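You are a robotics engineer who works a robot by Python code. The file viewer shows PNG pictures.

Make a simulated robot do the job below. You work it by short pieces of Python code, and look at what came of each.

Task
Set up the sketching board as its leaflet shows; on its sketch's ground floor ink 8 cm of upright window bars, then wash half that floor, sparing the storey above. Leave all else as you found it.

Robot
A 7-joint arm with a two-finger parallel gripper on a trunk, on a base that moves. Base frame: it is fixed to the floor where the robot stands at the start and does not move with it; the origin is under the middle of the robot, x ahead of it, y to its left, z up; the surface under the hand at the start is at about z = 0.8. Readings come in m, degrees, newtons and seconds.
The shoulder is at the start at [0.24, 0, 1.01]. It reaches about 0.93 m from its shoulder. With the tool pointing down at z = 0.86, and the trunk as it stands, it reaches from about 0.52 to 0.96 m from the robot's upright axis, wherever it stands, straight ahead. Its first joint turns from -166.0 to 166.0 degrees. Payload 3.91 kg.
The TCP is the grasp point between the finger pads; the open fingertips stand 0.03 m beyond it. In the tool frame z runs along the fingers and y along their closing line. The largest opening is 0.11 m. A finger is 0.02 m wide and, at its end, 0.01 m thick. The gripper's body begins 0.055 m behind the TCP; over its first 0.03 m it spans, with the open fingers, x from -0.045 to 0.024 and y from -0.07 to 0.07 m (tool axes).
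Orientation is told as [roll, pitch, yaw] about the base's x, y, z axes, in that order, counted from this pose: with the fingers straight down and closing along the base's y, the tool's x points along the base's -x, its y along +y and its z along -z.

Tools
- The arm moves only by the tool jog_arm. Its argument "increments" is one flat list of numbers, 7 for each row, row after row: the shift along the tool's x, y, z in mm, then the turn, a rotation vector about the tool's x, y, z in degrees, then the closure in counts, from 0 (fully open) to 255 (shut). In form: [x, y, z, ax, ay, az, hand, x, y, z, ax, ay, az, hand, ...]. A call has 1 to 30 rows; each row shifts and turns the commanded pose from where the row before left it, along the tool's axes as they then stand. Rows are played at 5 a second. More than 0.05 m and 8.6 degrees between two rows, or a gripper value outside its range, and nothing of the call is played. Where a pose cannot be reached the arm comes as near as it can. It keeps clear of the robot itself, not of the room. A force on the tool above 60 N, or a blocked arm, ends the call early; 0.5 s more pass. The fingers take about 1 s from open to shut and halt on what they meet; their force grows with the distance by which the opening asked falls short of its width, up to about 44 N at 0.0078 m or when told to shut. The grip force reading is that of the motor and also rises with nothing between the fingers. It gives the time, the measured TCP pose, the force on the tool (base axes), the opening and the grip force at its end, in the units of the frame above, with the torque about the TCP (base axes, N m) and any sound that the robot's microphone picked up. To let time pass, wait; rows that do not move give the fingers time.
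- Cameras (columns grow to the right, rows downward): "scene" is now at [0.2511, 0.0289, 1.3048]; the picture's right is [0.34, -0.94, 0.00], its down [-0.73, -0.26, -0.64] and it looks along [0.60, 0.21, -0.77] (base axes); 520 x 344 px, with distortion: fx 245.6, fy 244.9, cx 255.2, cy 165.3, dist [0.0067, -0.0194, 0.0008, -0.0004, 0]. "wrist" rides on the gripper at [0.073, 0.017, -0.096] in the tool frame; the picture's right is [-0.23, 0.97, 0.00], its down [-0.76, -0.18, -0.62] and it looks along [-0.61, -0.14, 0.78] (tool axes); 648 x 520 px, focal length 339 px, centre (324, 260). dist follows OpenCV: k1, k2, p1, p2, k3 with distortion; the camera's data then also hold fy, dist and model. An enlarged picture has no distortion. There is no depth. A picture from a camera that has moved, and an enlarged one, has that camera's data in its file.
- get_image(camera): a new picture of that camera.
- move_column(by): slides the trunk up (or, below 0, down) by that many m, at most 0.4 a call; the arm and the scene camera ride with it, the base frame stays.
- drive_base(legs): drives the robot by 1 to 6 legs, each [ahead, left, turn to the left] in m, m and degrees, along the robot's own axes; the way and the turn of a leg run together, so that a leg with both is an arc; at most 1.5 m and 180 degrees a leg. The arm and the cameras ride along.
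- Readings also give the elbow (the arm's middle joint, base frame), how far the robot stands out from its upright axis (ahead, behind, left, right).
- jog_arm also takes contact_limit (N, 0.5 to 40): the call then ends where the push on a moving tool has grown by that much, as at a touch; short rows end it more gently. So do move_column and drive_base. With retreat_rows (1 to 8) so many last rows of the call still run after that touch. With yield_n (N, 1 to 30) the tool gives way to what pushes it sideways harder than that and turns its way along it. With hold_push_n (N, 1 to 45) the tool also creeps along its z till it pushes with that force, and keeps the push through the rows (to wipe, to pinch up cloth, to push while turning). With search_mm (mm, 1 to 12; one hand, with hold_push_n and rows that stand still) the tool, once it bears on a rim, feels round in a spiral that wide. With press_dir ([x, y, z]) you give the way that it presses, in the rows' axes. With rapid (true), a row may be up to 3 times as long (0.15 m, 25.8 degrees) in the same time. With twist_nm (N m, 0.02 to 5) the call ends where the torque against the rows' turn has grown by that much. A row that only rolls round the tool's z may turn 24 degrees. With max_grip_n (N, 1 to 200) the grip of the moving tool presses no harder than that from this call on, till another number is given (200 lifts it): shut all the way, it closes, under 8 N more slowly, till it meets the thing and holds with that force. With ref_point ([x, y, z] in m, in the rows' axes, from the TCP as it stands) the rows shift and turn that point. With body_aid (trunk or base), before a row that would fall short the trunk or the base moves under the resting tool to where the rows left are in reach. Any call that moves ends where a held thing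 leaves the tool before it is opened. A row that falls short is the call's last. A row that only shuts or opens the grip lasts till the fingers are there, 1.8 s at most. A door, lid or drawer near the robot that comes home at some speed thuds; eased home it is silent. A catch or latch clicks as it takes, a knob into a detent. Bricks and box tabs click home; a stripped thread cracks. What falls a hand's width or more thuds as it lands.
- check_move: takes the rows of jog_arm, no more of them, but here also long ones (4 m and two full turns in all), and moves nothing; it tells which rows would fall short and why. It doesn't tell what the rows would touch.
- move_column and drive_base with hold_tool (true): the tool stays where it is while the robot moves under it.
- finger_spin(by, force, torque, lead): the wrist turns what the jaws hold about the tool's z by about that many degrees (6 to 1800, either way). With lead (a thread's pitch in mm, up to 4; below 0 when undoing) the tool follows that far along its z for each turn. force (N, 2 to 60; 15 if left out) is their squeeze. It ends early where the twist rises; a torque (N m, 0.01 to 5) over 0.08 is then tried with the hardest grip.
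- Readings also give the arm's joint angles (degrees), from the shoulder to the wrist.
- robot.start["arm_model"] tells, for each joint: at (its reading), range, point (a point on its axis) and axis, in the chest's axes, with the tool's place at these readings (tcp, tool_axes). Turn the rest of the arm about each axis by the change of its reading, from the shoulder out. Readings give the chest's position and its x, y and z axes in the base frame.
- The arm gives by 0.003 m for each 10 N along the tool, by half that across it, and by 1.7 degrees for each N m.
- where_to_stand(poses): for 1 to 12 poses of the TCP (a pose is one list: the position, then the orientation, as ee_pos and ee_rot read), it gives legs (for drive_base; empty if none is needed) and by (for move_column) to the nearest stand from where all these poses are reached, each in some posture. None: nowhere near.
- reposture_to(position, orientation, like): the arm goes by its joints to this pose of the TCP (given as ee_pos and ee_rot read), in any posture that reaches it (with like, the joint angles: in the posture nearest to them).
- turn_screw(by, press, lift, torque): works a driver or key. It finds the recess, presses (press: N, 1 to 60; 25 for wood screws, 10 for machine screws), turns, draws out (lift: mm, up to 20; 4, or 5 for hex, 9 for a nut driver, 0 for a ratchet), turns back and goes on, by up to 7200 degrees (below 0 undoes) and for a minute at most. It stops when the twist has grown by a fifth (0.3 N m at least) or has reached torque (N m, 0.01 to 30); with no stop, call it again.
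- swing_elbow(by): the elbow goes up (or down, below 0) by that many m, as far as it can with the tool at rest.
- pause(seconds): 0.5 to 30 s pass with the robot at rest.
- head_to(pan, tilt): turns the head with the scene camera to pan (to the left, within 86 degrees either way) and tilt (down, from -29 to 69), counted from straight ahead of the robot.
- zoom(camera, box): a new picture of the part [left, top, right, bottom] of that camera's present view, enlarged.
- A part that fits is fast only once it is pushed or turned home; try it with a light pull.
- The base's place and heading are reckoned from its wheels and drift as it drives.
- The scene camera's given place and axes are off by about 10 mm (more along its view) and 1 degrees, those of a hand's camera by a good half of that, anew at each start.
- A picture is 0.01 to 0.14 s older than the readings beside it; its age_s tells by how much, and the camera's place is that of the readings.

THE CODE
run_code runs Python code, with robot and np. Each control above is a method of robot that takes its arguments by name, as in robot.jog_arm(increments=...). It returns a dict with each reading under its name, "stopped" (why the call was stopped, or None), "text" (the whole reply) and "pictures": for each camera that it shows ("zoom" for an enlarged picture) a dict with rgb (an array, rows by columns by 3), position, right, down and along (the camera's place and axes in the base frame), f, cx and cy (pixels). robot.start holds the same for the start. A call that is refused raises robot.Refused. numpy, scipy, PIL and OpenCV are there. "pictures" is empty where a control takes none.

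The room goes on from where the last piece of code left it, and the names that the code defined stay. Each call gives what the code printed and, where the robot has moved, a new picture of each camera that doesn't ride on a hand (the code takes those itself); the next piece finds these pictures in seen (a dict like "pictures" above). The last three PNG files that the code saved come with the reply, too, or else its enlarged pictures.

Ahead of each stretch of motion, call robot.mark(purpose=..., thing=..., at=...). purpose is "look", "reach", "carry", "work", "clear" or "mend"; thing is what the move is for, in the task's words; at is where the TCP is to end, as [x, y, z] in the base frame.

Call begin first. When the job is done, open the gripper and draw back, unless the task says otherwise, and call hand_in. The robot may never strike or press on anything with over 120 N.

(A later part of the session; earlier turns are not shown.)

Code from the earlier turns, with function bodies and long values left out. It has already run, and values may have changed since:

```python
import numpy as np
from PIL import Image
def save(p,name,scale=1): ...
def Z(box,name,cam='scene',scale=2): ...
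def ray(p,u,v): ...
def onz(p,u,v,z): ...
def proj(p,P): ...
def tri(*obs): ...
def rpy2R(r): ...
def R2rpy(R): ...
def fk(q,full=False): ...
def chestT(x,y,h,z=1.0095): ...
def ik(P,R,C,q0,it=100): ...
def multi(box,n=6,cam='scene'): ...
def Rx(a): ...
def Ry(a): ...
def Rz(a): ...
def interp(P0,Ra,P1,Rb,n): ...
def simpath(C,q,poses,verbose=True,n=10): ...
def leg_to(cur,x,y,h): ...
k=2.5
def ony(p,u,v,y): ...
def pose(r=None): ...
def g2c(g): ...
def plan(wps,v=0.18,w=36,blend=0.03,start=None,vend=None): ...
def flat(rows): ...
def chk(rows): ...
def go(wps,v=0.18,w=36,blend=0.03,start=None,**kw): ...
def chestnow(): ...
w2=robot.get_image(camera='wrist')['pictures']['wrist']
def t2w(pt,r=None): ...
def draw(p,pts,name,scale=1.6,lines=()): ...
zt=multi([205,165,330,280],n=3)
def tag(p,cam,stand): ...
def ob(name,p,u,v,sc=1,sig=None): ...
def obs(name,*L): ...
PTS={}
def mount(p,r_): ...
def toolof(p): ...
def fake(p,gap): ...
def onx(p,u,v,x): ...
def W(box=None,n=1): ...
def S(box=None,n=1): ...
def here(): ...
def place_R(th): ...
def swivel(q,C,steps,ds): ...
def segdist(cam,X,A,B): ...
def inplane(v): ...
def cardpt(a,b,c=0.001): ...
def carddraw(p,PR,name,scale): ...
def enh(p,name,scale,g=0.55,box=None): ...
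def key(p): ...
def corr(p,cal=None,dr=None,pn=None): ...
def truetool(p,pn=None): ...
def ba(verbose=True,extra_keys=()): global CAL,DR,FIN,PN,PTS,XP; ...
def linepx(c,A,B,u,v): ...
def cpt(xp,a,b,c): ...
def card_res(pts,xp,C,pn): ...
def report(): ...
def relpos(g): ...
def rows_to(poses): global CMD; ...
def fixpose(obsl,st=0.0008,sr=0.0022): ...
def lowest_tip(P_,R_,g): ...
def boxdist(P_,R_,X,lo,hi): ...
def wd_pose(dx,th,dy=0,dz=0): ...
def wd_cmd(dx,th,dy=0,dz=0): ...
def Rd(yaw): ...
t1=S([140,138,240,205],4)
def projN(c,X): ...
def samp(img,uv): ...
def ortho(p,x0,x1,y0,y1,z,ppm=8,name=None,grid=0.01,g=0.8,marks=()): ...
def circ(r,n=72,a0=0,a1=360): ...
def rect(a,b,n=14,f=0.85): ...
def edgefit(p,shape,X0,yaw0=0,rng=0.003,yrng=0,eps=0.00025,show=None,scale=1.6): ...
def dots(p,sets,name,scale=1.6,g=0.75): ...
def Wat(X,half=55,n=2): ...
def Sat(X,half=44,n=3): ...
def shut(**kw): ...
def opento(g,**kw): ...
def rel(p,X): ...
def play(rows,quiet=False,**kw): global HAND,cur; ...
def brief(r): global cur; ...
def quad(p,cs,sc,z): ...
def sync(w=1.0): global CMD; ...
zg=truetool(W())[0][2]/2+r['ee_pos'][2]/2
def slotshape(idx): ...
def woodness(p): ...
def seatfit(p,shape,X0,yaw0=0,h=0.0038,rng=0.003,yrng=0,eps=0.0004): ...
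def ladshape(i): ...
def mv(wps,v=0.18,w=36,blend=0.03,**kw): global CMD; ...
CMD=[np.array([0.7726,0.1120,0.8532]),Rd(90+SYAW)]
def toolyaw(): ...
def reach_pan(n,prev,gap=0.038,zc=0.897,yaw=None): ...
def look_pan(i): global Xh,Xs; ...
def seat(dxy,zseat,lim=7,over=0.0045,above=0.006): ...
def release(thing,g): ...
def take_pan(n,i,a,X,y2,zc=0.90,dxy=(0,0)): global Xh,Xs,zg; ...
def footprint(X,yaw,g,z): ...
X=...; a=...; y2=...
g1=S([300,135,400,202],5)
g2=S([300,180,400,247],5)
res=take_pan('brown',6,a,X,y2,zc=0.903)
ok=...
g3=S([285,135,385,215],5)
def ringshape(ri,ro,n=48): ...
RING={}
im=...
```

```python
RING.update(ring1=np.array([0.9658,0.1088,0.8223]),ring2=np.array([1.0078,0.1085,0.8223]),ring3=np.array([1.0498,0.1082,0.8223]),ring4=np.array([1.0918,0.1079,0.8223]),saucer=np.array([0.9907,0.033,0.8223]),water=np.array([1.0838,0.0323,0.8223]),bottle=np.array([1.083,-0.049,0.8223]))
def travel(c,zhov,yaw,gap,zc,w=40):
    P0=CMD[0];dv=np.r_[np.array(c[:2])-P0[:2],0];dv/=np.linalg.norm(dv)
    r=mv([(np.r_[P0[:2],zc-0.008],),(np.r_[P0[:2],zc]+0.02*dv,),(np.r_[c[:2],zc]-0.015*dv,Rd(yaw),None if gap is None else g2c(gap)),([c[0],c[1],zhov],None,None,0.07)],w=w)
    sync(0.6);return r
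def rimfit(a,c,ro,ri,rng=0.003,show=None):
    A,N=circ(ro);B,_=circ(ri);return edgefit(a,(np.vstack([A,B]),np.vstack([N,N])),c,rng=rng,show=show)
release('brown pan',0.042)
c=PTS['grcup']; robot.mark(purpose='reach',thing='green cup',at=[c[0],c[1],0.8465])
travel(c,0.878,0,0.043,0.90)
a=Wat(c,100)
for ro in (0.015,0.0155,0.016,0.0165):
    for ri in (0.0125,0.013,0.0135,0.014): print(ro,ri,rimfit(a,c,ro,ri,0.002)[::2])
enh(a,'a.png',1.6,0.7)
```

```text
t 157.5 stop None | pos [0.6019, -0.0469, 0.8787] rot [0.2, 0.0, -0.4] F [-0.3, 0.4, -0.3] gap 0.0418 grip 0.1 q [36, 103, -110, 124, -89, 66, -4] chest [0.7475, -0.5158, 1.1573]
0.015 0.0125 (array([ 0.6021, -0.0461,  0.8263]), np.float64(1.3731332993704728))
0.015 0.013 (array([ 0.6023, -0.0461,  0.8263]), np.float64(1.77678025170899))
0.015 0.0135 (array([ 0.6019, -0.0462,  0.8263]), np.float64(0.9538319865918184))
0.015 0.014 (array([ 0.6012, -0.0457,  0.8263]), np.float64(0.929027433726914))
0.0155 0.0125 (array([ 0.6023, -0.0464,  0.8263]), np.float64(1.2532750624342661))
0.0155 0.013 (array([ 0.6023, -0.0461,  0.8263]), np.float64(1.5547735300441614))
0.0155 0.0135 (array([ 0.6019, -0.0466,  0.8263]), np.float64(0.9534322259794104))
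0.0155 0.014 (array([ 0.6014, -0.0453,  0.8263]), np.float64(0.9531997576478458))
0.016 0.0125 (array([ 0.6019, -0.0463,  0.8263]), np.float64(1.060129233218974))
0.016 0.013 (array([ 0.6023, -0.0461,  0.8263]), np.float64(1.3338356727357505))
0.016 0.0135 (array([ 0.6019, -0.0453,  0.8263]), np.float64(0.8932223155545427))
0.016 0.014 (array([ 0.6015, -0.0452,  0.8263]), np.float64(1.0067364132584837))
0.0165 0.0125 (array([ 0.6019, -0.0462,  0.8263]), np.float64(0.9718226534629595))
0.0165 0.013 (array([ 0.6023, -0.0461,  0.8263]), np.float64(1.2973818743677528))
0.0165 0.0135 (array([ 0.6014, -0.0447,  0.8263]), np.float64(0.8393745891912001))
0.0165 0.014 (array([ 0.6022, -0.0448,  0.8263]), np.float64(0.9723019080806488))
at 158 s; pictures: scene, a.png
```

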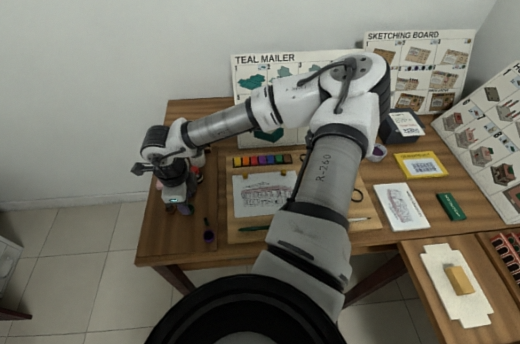

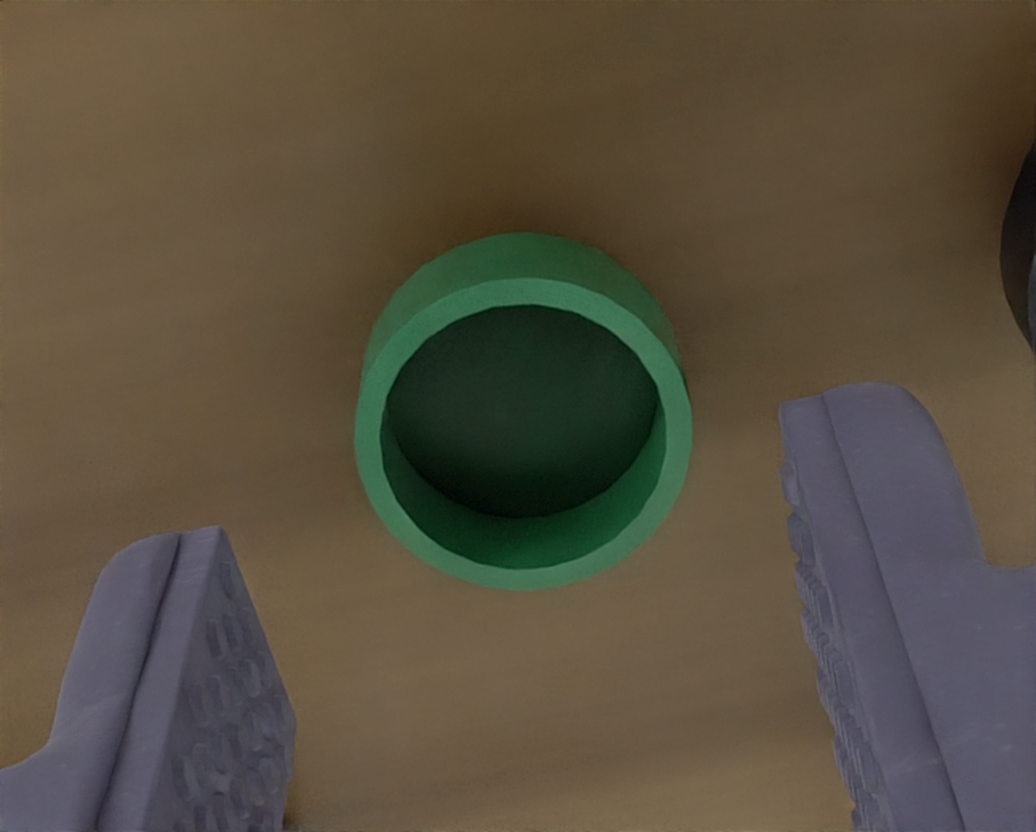

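```python
def ringsshape(i):
    P_,N=ringshape(0.013,0.016);js=[j-i for j in range(4) if j>=i-0 and j<=i+1]
    return np.vstack([P_+[0.042*j,-0.0003*j,0] for j in js]),np.vstack([N for j in js])
def take_round(thing,a,X,zgrip,dest,zhov,zc,yaw=0,grip=25,gapr=(0.026,0.033)):
    global zg
    d=rel(a,X);tgt=np.r_[CMD[0][:2]+d[:2],zgrip]
    r=mv([(np.r_[tgt[:2],max(zgrip+0.005,CMD[0][2]-0.012)],None,None,0.06),(tgt,None,None,0.05)],blend=0.02,quiet=True)
    if r['stopped'] or r['contact_force'][2]>3: print('touch on the way down',r['contact_force']);return False
    r=shut(max_grip_n=grip); zg=(truetool(W())[0][2]+r['ee_pos'][2]+zgrip)/3
    if not gapr[0]<r['finger_gap']<gapr[1]: print('bad grip');return False
    robot.mark(purpose='carry',thing=thing,at=[dest[0],dest[1],zgrip+0.01])
    travel(dest,zhov,yaw,None,zc);return True
def look_round(ztop,ro,ri,shape,dest,half=110,h=0.005):
    a=Wat(t2w([0,0,0.03]),half,3);Pt,Rt=truetool(a)
    Xh,_,sc=rimfit(a,Pt+[0,0,ztop-zg],ro,ri,0.002)
    hh=Rt.T@(Xh-Pt);print('held y in tool',round(hh[1],4));hh[1]=0;Xh=Pt+Rt@hh
    Xs,_,s2_,A=seatfit(a,shape,dest,h=h)
    print('tool',Pt,'held',Xh-Pt,round(sc,2),'seat',Xs,round(s2_,2),'corr',(Xs-Xh)[:2])
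    dots(a,[circ(ro)[0]+Xh,circ(ri)[0]+Xh,A],'a.png');return (Xs-Xh)[:2]
X,_,sc=rimfit(a,c,0.0152,0.013)
if take_round('green cup',a,X,0.8465,RING['ring1'],0.871,0.905):
    cor=look_round(0.8263,0.0152,0.013,ringsshape(0),RING['ring1'])
```

```text
t 160.0 stop None | pos [0.6008, -0.046, 0.8473] rot [0.2, 0.0, -0.3] F [-0.1, 1.1, -0.2] gap 0.0292 grip 21.8 q [34, 101, -114, 122, -94, 64, -3] chest [0.7475, -0.5157, 1.1573]
   >> mean force: [-0.05, -0.02, -0.11]
t 163.9 stop None | pos [0.9657, 0.1085, 0.8709] rot [-0.1, 0.2, -0.1] F [0.3, 0.8, 0.6] gap 0.0292 grip 21.6 q [63, 98, -111, 86, -80, 70, -70] chest [0.7475, -0.5158, 1.1573]
held y in tool -0.0003
tool [0.965  0.1089 0.8699] held [ 0.0009  0.     -0.0206] 1.9 seat [0.9671 0.1105 0.8223] 0.38 corr [0.0012 0.0016]
at 164 s; pictures: scene, a.png
```

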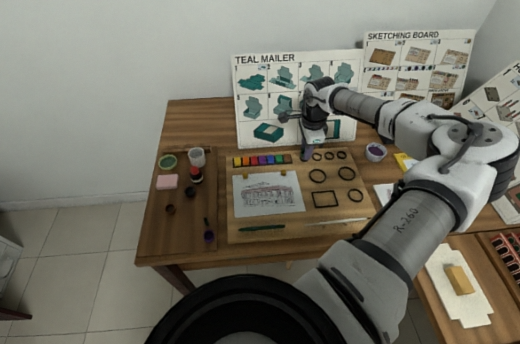

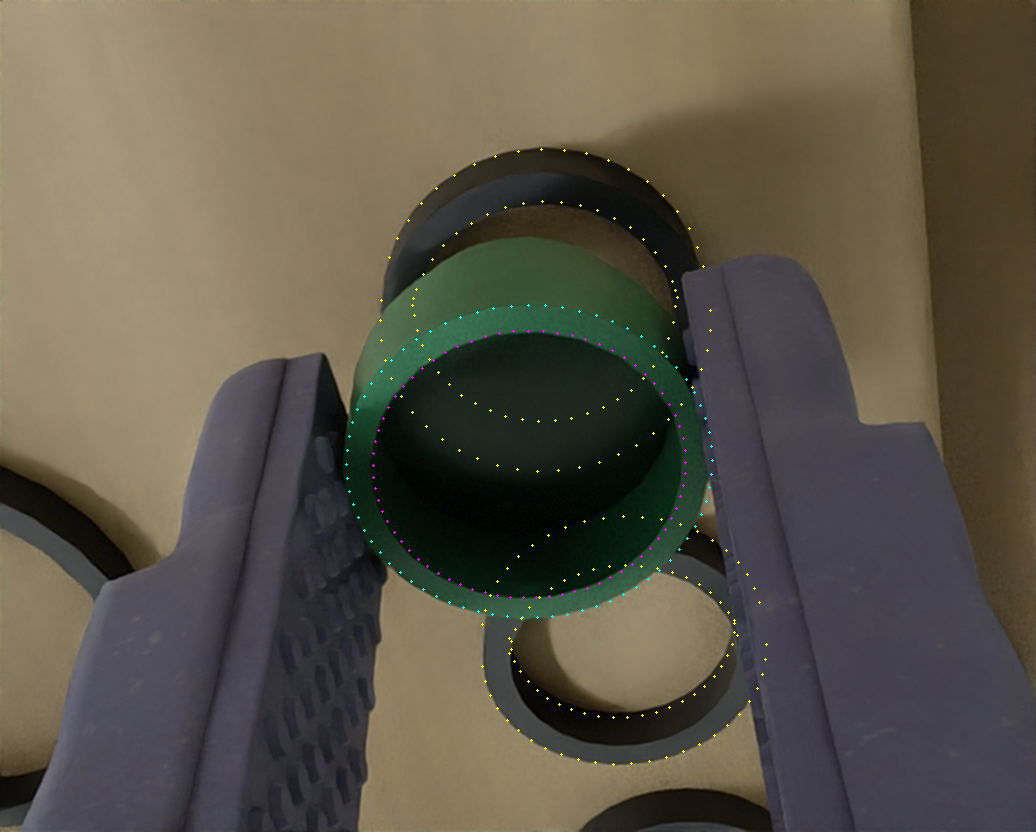

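```python
r,ok=seat(cor+[0,0.0002],zg+0.0098,above=0.0075); print(ok,zg)
def reach_round(thing,c,yaw,gap,zhov,zc,ro,ri,zgrip,half=130):
    robot.mark(purpose='reach',thing=thing,at=[c[0],c[1],zgrip])
    travel(c,zhov,yaw,gap,zc)
    a=Wat(c,half);X,_,sc=rimfit(a,c,ro,ri);print(thing,X,round(sc,2),rel(a,X))
    dots(a,[circ(ro)[0]+X,footprint(X,yaw,gap,X[2])],'b.png');return a,X
if ok:
    release('green cup',0.042)
    a,X=reach_round('black cup',PTS['bkcup']+[0.001,0,-0.0006],35,0.042,0.880,0.915,0.0152,0.013,0.8465)
```

```text
t 166.1 stop stopped in row 8: the force on the tool changed by as much as was asked; the commanded pose now lies on the row's line, as far along as the tool got | pos [0.9678, 0.11, 0.8558] rot [0.0, 0.1, -0.1] F [0.5, -0.5, 3.6] gap 0.0292 grip 21.6 q [62, 97, -112, 85, -81, 69, -70] chest [0.7474, -0.516, 1.1573]
   >> stopped in row 8: the force on the tool changed by as much as was asked; the commanded pose now lies on the row's line, as far along as the tool got
False 0.8469496588972764
at 166 s; pictures: scene
```

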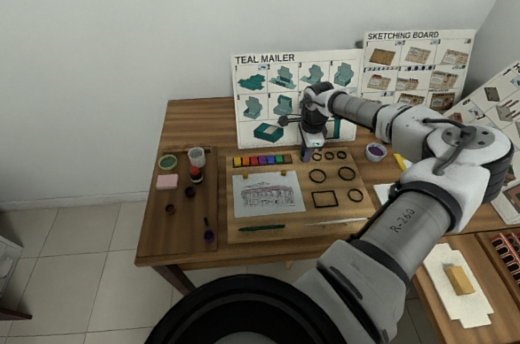

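```python
robot.mark(purpose='work',thing='green cup',at=list(CMD[0]))
r=mv([(CMD[0]-[0,0,0.008],None,None,0.012)],blend=0.01,contact_limit=13)
a=Wat(t2w([0,0,0.03]),90,3); enh(a,'a.png',1.6,0.6); print(truetool(a)[0])
b=Sat(RING['ring1'],25,5); save(b,'b.png',2)
```

```text
t 167.7 stop stopped in row 4: the force on the tool changed by as much as was asked; the commanded pose now lies on the row's line, as far along as the tool got | pos [0.9669, 0.1109, 0.8565] rot [0.0, 0.1, -0.1] F [0.3, -0.1, 4.2] gap 0.0292 grip 21.4 q [62, 97, -112, 85, -81, 69, -70] chest [0.7474, -0.5161, 1.1572]
   >> stopped in row 4: the force on the tool changed by as much as was asked; the commanded pose now lies on the row's line, as far along as the tool got
[0.9679 0.1103 0.8562]
at 168 s; pictures: scene, a.png, b.png
```

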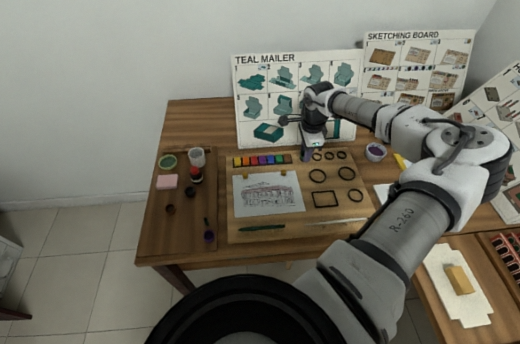

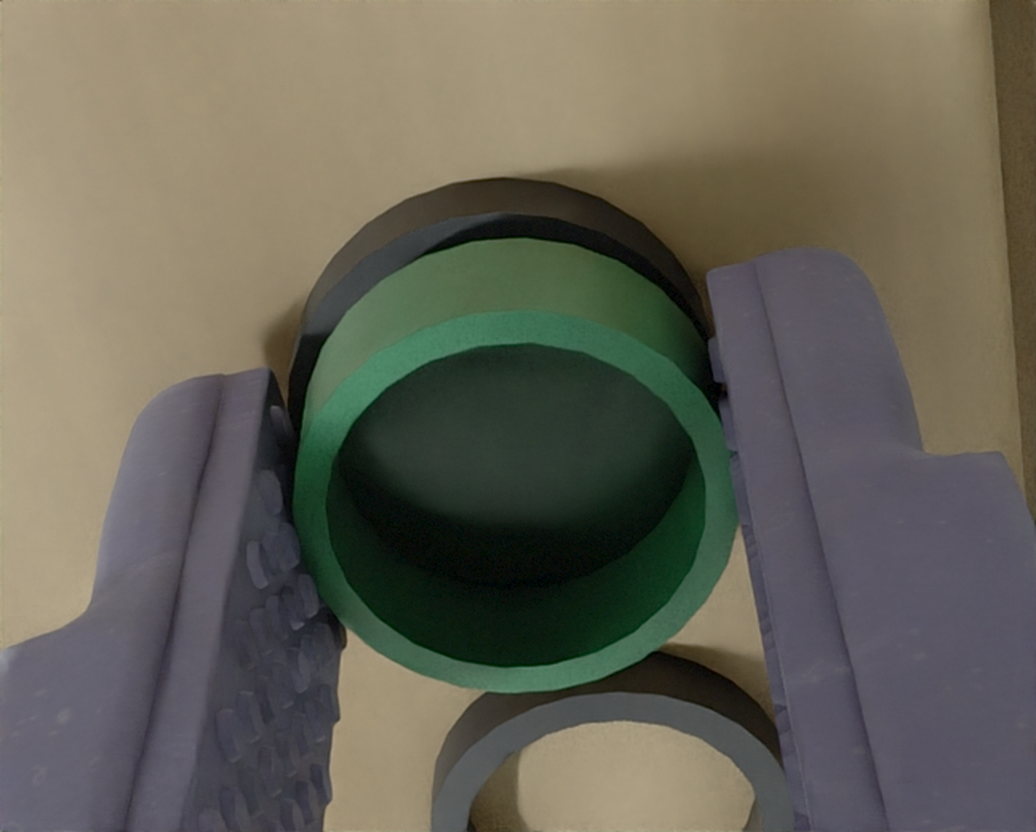

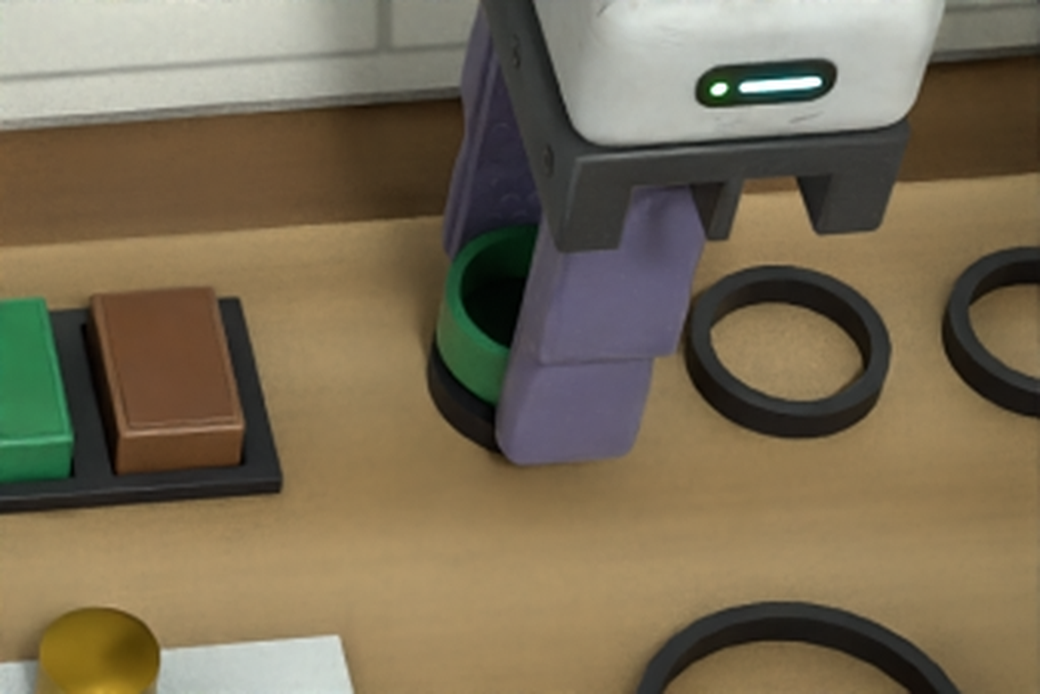

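```python
cor=look_round(0.8263,0.0152,0.013,ringsshape(0),RING['ring1'])
release('green cup',0.042)
a,X=reach_round('black cup',PTS['bkcup']+[0.001,0,-0.0006],35,0.042,0.880,0.915,0.0152,0.013,0.8465)
b=Sat(RING['ring1'],25,5); save(b,'c.png',2)
```

```text
held y in tool -0.0003
tool [0.9679 0.1103 0.8562] held [ 0.0011 -0.     -0.0207] 2.02 seat [0.969  0.1094 0.8223] 0.3 corr [ 0.0001 -0.0008]
t 172.1 stop None | pos [0.5978, 0.0123, 0.8804] rot [-0.1, 0.1, 34.8] F [0.0, 0.9, -0.2] gap 0.042 grip 0.1 q [34, 101, -108, 112, -87, 69, -48] chest [0.7475, -0.5158, 1.1573]
black cup [0.6005 0.013  0.8263] 1.46 [ 0.0011  0.0011 -0.0534]
at 172 s; pictures: scene, a.png, b.png, c.png
```

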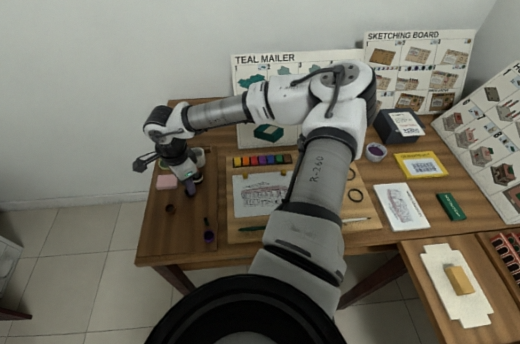

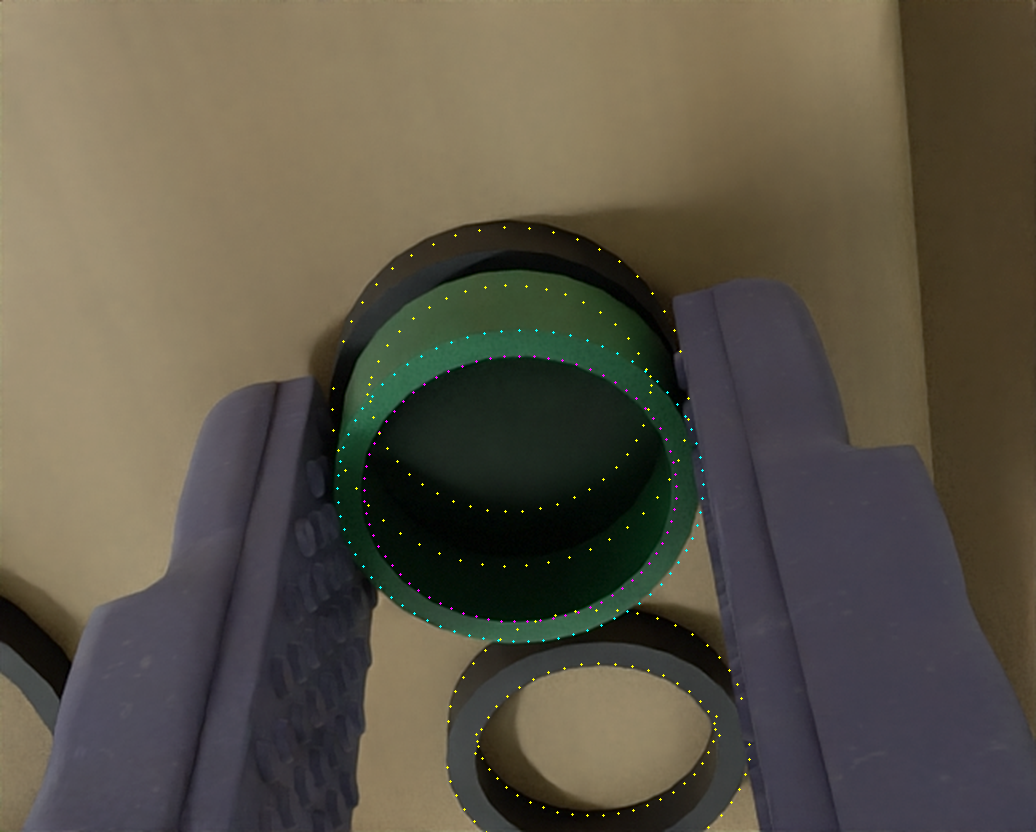

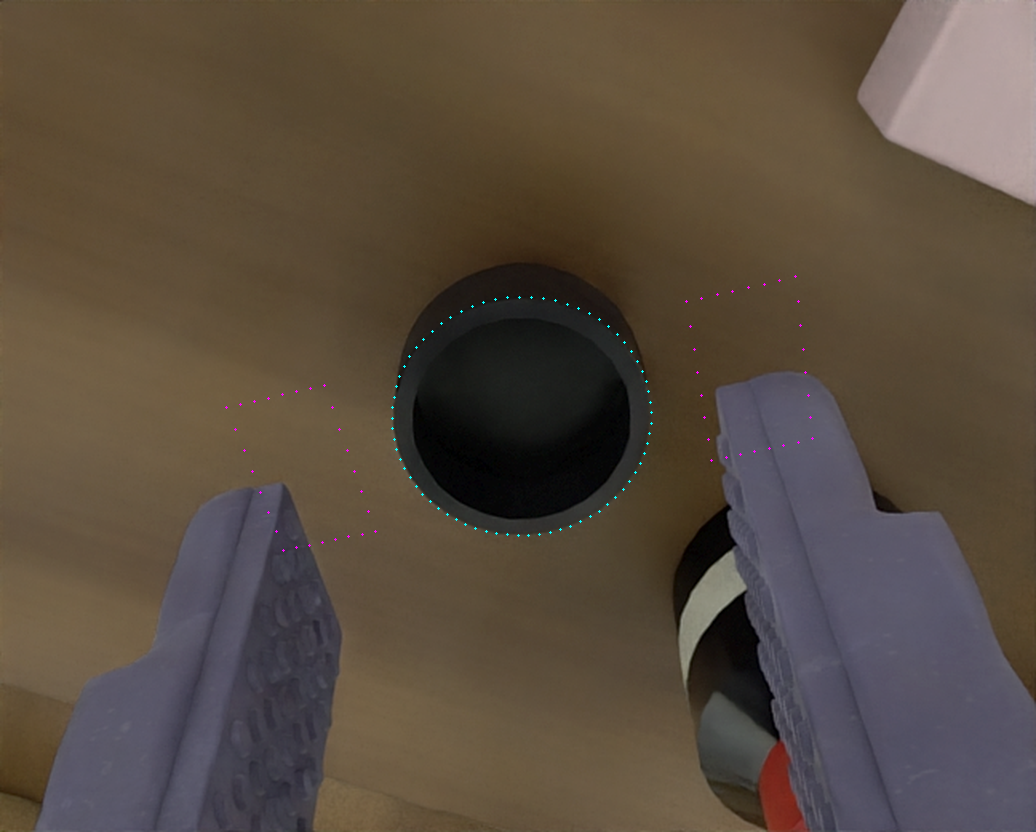

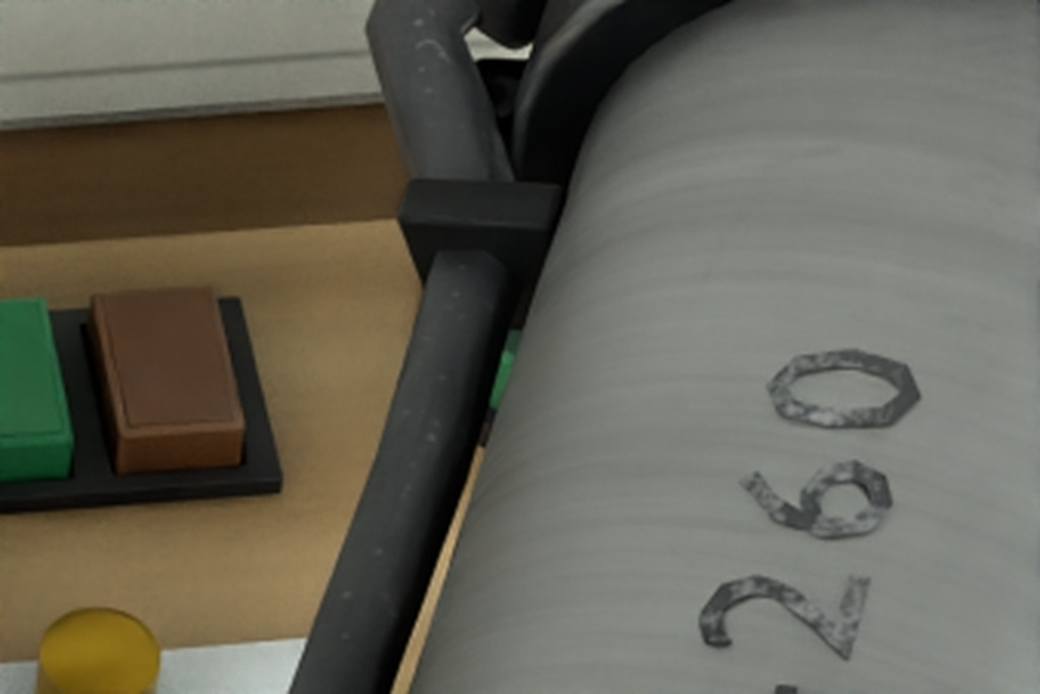

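```python
def cupcycle(thing,i,a,X,zc):
    n='ring%d'%(i+1)
    if not take_round(thing,a,X,0.8465,RING[n]+[0.001,0.001,0],0.871,zc): return False
    cor=look_round(0.8263,0.0152,0.013,ringsshape(i),RING[n]+[0.001,0.001,0])
    if np.abs(cor).max()>0.0035: return False
    r,ok=seat(cor+[0,0.0002],zg+0.0095,above=0.0075,lim=7)
    dz=CMD[0][2]-zg;print('sank to',round(dz,4));return dz<0.0115
ok=cupcycle('black cup',1,a,X,0.92)
if ok:
    release('black cup',0.042)
    a,X=reach_round('purple cup',PTS['pucup']+[0.001,0,0.0005],-40,0.042,0.880,0.905,0.0152,0.013,0.8465)
```

```text
t 174.6 stop None | pos [0.6003, 0.0144, 0.8473] rot [-0.1, 0.1, 34.8] F [0.0, -0.6, 1.1] gap 0.0288 grip 21.0 q [32, 98, -112, 111, -90, 67, -48] chest [0.7475, -0.5157, 1.1573]
   >> mean force: [0.07, -0.1, 0.2]
t 178.7 stop None | pos [1.0074, 0.1088, 0.8694] rot [-0.1, 0.1, 0.0] F [0.2, -0.2, -0.5] gap 0.0291 grip 26.2 q [64, 97, -111, 81, -79, 71, -76] chest [0.7475, -0.5157, 1.1573]
held y in tool -0.0004
tool [1.0087 0.1093 0.8685] held [ 0.0004 -0.0001 -0.0205] 1.69 seat [1.0102 0.1096 0.8223] 0.43 corr [0.0011 0.0004]
t 180.9 stop stopped in row 8: the force on the tool changed by as much as was asked; the commanded pose now lies on the row's line, as far along as the tool got | pos [1.0098, 0.1104, 0.8556] rot [-0.1, 0.1, 0.0] F [0.5, 0.2, 2.1] gap 0.0291 grip 25.3 q [64, 96, -112, 80, -80, 70, -76] chest [0.7474, -0.516, 1.1573]
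   >> stopped in row 8: the force on the tool changed by as much as was asked; the commanded pose now lies on the row's line, as far along as the tool got
sank to 0.0093
t 185.6 stop None | pos [0.6576, -0.1309, 0.8817] rot [-0.1, 0.0, -40.1] F [0.5, -0.1, -0.6] gap 0.0417 grip 0.1 q [48, 104, -110, 141, -96, 67, 42] chest [0.7482, -0.5151, 1.1549]
purple cup [ 0.6585 -0.1317  0.826 ] 1.65 [ 0.0012 -0.0013 -0.0549]
at 186 s; pictures: scene, a.png, b.png
```

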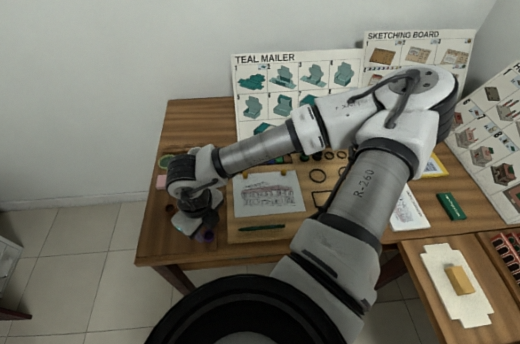

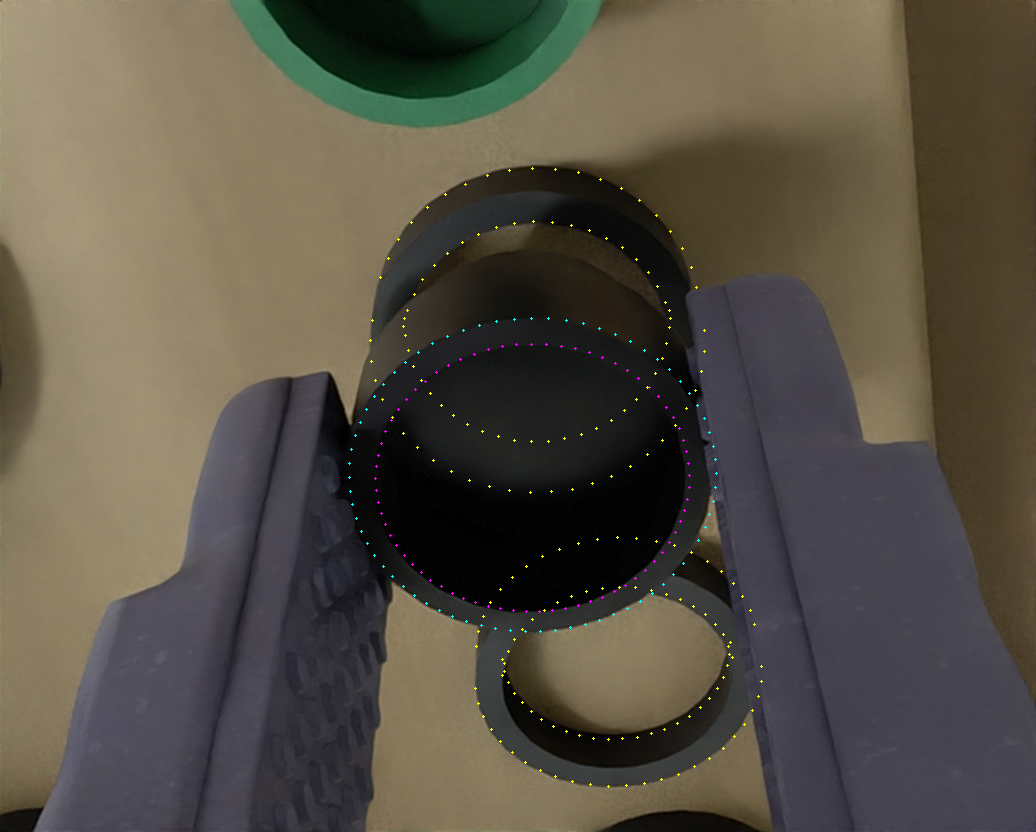

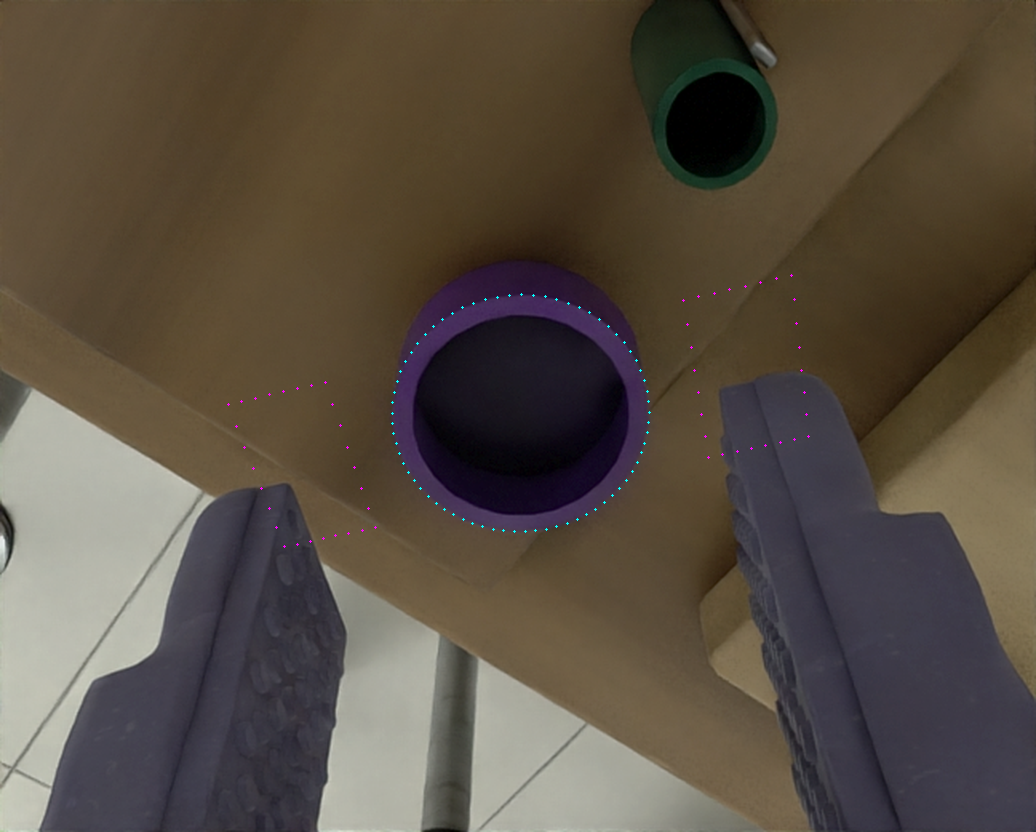

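```python
ok=cupcycle('purple cup',2,a,X,0.905)
if ok:
    release('purple cup',0.042)
    a,X=reach_round('brown cup',PTS['brcup']+[0.001,0,0.0003],0,0.042,0.880,0.905,0.0152,0.013,0.8465)
```

```text
t 188.4 stop None | pos [0.659, -0.1326, 0.8454] rot [-0.1, 0.0, -40.0] F [-0.4, -0.2, 0.2] gap 0.0289 grip 26.0 q [46, 101, -115, 140, -103, 65, 44] chest [0.7482, -0.515, 1.1549]
   >> mean force: [-0.22, -0.18, 0.06]
t 192.5 stop None | pos [1.0498, 0.1069, 0.87] rot [0.2, 0.1, -0.2] F [-0.1, -0.1, 0.2] gap 0.0289 grip 26.4 q [66, 95, -109, 76, -80, 72, -82] chest [0.7482, -0.5151, 1.1549]
held y in tool -0.0002
tool [1.0515 0.1083 0.8696] held [-0.0006  0.0001 -0.0196] 1.74 seat [1.0527 0.1096 0.8223] 0.49 corr [0.0019 0.0013]
t 194.7 stop stopped in row 8: the force on the tool changed by as much as was asked; the commanded pose now lies on the row's line, as far along as the tool got | pos [1.0537, 0.1098, 0.8559] rot [0.3, 0.1, -0.2] F [-0.6, -0.1, 2.1] gap 0.0289 grip 26.0 q [65, 94, -110, 75, -80, 72, -83] chest [0.7481, -0.5153, 1.1549]
   >> stopped in row 8: the force on the tool changed by as much as was asked; the commanded pose now lies on the row's line, as far along as the tool got
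sank to 0.0105
t 199.5 stop None | pos [0.5485, -0.0409, 0.8793] rot [0.2, 0.0, -0.2] F [-0.2, -0.2, -0.6] gap 0.0418 grip 0.0 q [28, 101, -108, 118, -89, 69, -1] chest [0.7482, -0.515, 1.1549]
brown cup [ 0.5506 -0.0411  0.8261] 1.53 [ 0.0023 -0.0004 -0.0548]
at 200 s; pictures: scene, a.png, b.png
```

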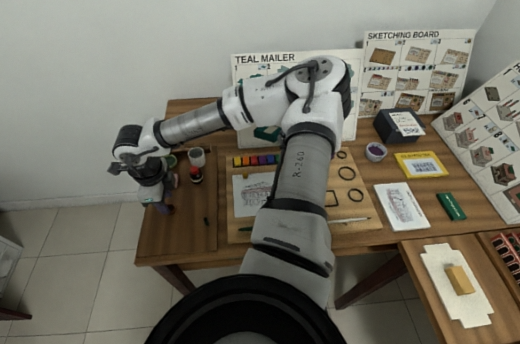

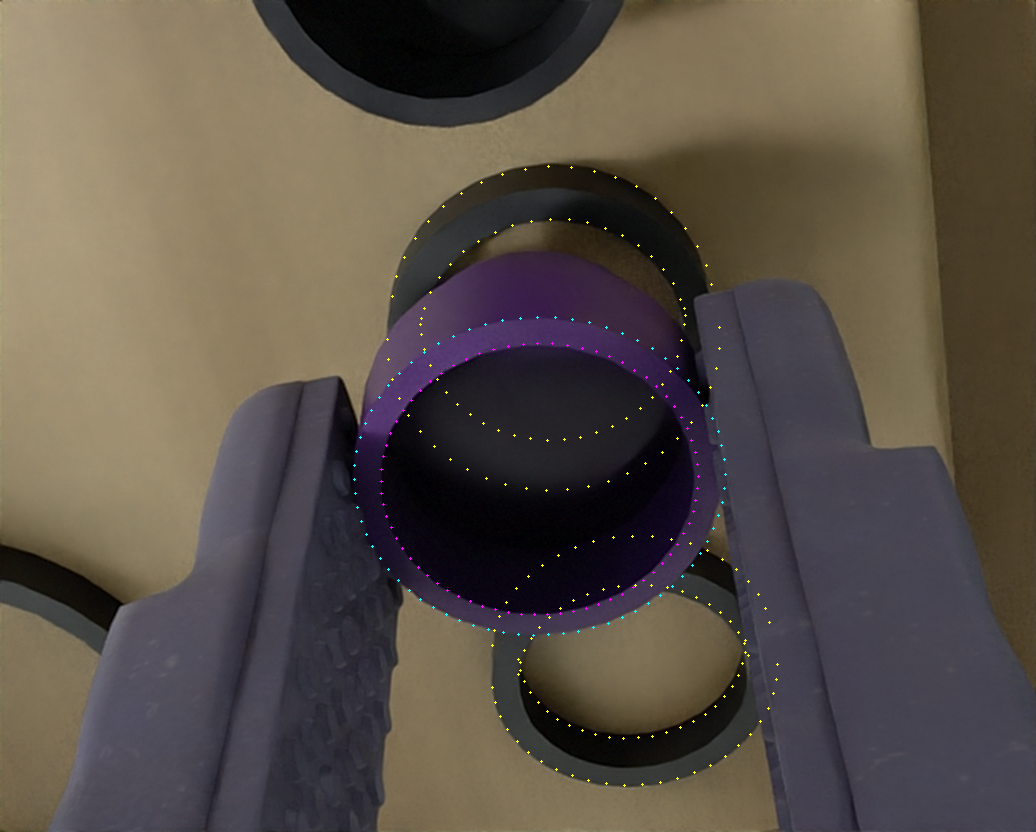

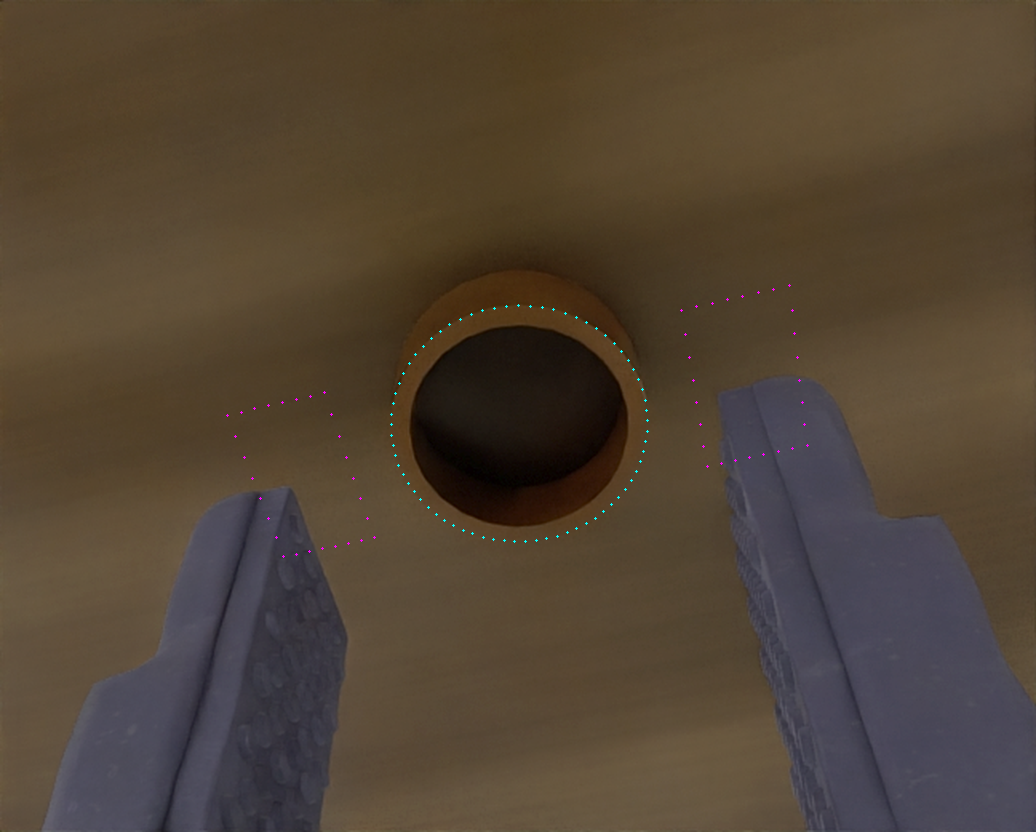

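```python
RING['ring4']=RING['ring4']+[0.0015,0.0005,0]
for ro in (0.027,0.0275,0.028,0.0285,0.029):
    print(ro,[(ri,round(float(rimfit(t1,PTS['saucer'],ro,ri,0.002)[2]),2)) for ri in (ro-0.002,ro-0.0025,ro-0.003)])
print(quad(t1,[(237,487),(491,466),(469,617),(213,636)],k,0.823))
ok=cupcycle('brown cup',3,a,X,0.905)
if ok:
    release('brown cup',0.042)
    b=Sat(RING['ring3']+[-0.02,0,0],40,4); save(b,'c.png',2)
    a,X=reach_round('saucer',PTS['saucer']+[0.001,0,0],90,0.068,0.885,0.925,0.028,0.0255,0.8455,half=150)
```

```text
0.027 [(0.025, 0.92), (0.0245, 0.91), (0.024, 0.83)]
0.0275 [(0.025500000000000002, 1.08), (0.025, 1.03), (0.0245, 0.96)]
0.028 [(0.026000000000000002, 1.14), (0.025500000000000002, 1.13), (0.025, 1.07)]
0.0285 [(0.026500000000000003, 1.28), (0.026000000000000002, 1.16), (0.025500000000000002, 1.04)]
0.029 [(0.027000000000000003, 1.38), (0.026500000000000003, 1.42), (0.026000000000000002, 1.3)]
(array([0.5263, 0.0588, 0.823 ]), np.float64(89.83333139958057), np.float64(0.059800982769435684), np.float64(0.04365180214935919))
t 202.1 stop None | pos [0.5503, -0.039, 0.8449] rot [0.2, 0.1, -0.2] F [-0.5, 0.3, 0.2] gap 0.0291 grip 21.6 q [27, 98, -112, 117, -93, 67, -1] chest [0.7482, -0.515, 1.1549]
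   >> mean force: [-0.06, -0.42, -0.31]
t 206.8 stop None | pos [1.0935, 0.1088, 0.8697] rot [0.2, 0.1, -0.2] F [0.7, -0.2, 0.1] gap 0.0291 grip 21.6 q [66, 94, -110, 69, -78, 73, -89] chest [0.7482, -0.5151, 1.1549]
held y in tool -0.0002
tool [1.0923 0.1086 0.87  ] held [-0.0006  0.0001 -0.0197] 1.62 seat [1.0933 0.1088 0.8223] 0.37 corr [0.0016 0.0002]
t 209.0 stop stopped in row 8: the force on the tool changed by as much as was asked; the commanded pose now lies on the row's line, as far along as the tool got | pos [1.0957, 0.1089, 0.8572] rot [0.2, 0.1, -0.2] F [-0.4, -0.1, 2.2] gap 0.0291 grip 21.3 q [66, 93, -110, 68, -79, 73, -90] chest [0.7481, -0.5153, 1.1549]
   >> stopped in row 8: the force on the tool changed by as much as was asked; the commanded pose now lies on the row's line, as far along as the tool got
sank to 0.0105
t 214.5 stop None | pos [0.5194, 0.1338, 0.8872] rot [-0.2, 0.1, 89.9] F [-0.5, 0.3, 0.2] gap 0.0669 grip 0.0 q [16, 93, -104, 79, -84, 77, -118] chest [0.7482, -0.515, 1.1549]
saucer [0.519  0.135  0.8256] 1.41 [ 0.0004  0.0012 -0.06  ]
at 215 s; pictures: scene, a.png, c.png, b.png
```

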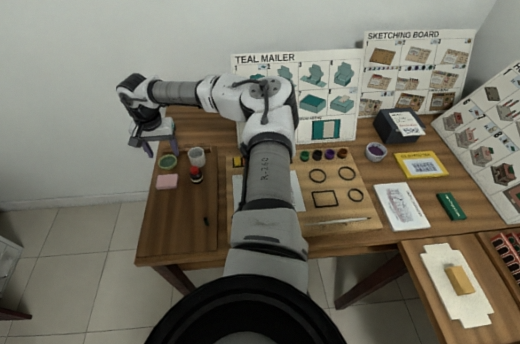

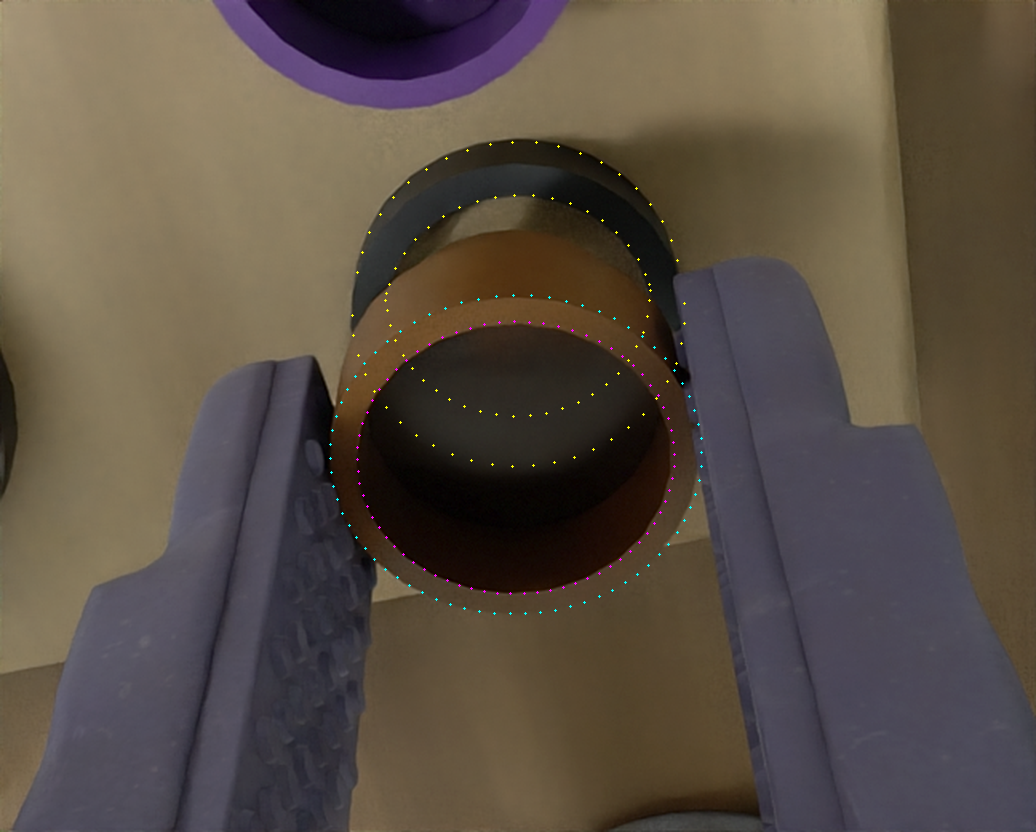

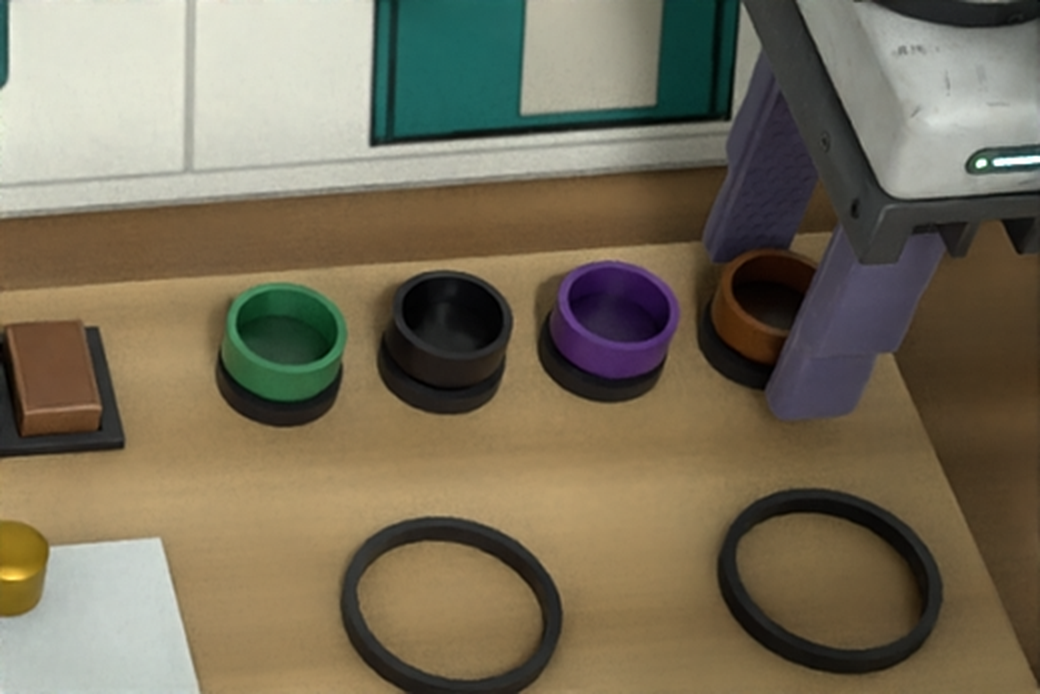

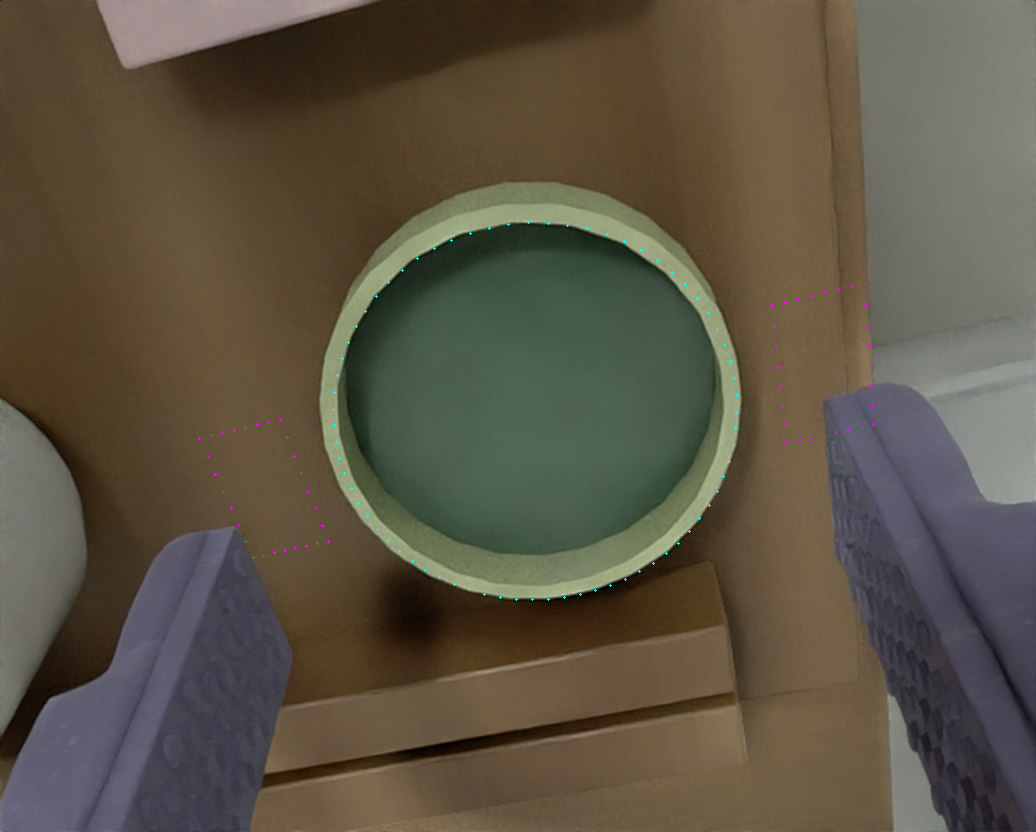

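```python
res=[]
for z in (0.822,0.824,0.826):
    for ro in (0.029,0.0295,0.03):
        X1,_,s1_=rimfit(a,np.r_[X[:2],z],ro,ro-0.0025,0.003);X2,_,s2_=rimfit(t1,np.r_[PTS['saucer'][:2],z],ro,ro-0.0025,0.003)
        print(z,ro,X1[:2],round(s1_,2),X2[:2],round(s2_,2))
```

```text
0.822 0.029 [0.5202 0.1366] 1.17 [0.5213 0.1297] 0.89
0.822 0.0295 [0.5197 0.1351] 1.74 [0.5199 0.1358] 0.87
0.822 0.03 [0.5197 0.1353] 2.08 [0.5179 0.1359] 0.95
0.824 0.029 [0.5199 0.134 ] 1.39 [0.5187 0.1357] 1.4
0.824 0.0295 [0.5196 0.1343] 2.29 [0.5186 0.1357] 1.36
0.824 0.03 [0.519  0.1347] 1.28 [0.5198 0.1359] 1.09
0.826 0.029 [0.5193 0.1334] 2.27 [0.5195 0.1339] 1.43
0.826 0.0295 [0.519  0.1338] 1.42 [0.5195 0.134 ] 1.31
0.826 0.03 [0.5181 0.134 ] 1.25 [0.5204 0.1348] 1.1
at 215 s; pictures: none, as the robot has not moved
```

```python
X,_,sc=rimfit(a,np.r_[X[:2],0.8255],0.0291,0.0266,0.003); print(X,sc)
if take_round('saucer',a,X,0.846,RING['saucer']+[0.001,0.001,0],0.880,0.925,yaw=0,gapr=(0.053,0.061)):
    cor=look_round(0.8255,0.0291,0.0266,ringshape(0.023,0.026,72),RING['saucer']+[0.001,0.001,0],half=150)
    b=Sat(RING['saucer'],30,4); save(b,'b.png',2)
```

```text
[0.5193 0.1337 0.8255] 2.2802158848754286
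t 217.0 stop None | pos [0.5206, 0.1332, 0.8451] rot [0.3, 0.0, 89.9] F [0.1, -1.2, 0.2] gap 0.0583 grip 26.5 q [16, 90, -106, 79, -87, 74, -118] chest [0.7482, -0.515, 1.1549]
   >> mean force: [0.0, -0.2, 0.05]
t 221.5 stop None | pos [0.9925, 0.0344, 0.8788] rot [-0.1, 0.1, -0.1] F [0.0, -0.2, -0.6] gap 0.0583 grip 26.1 q [75, 100, -109, 100, -83, 69, -68] chest [0.7481, -0.5151, 1.1549]
held y in tool -0.0004
tool [0.9942 0.0323 0.8787] held [ 0.0018 -0.     -0.0199] 1.4 seat [0.9942 0.0315 0.8223] 0.24 corr [-0.0019 -0.0008]
at 221 s; pictures: scene, a.png, b.png
```

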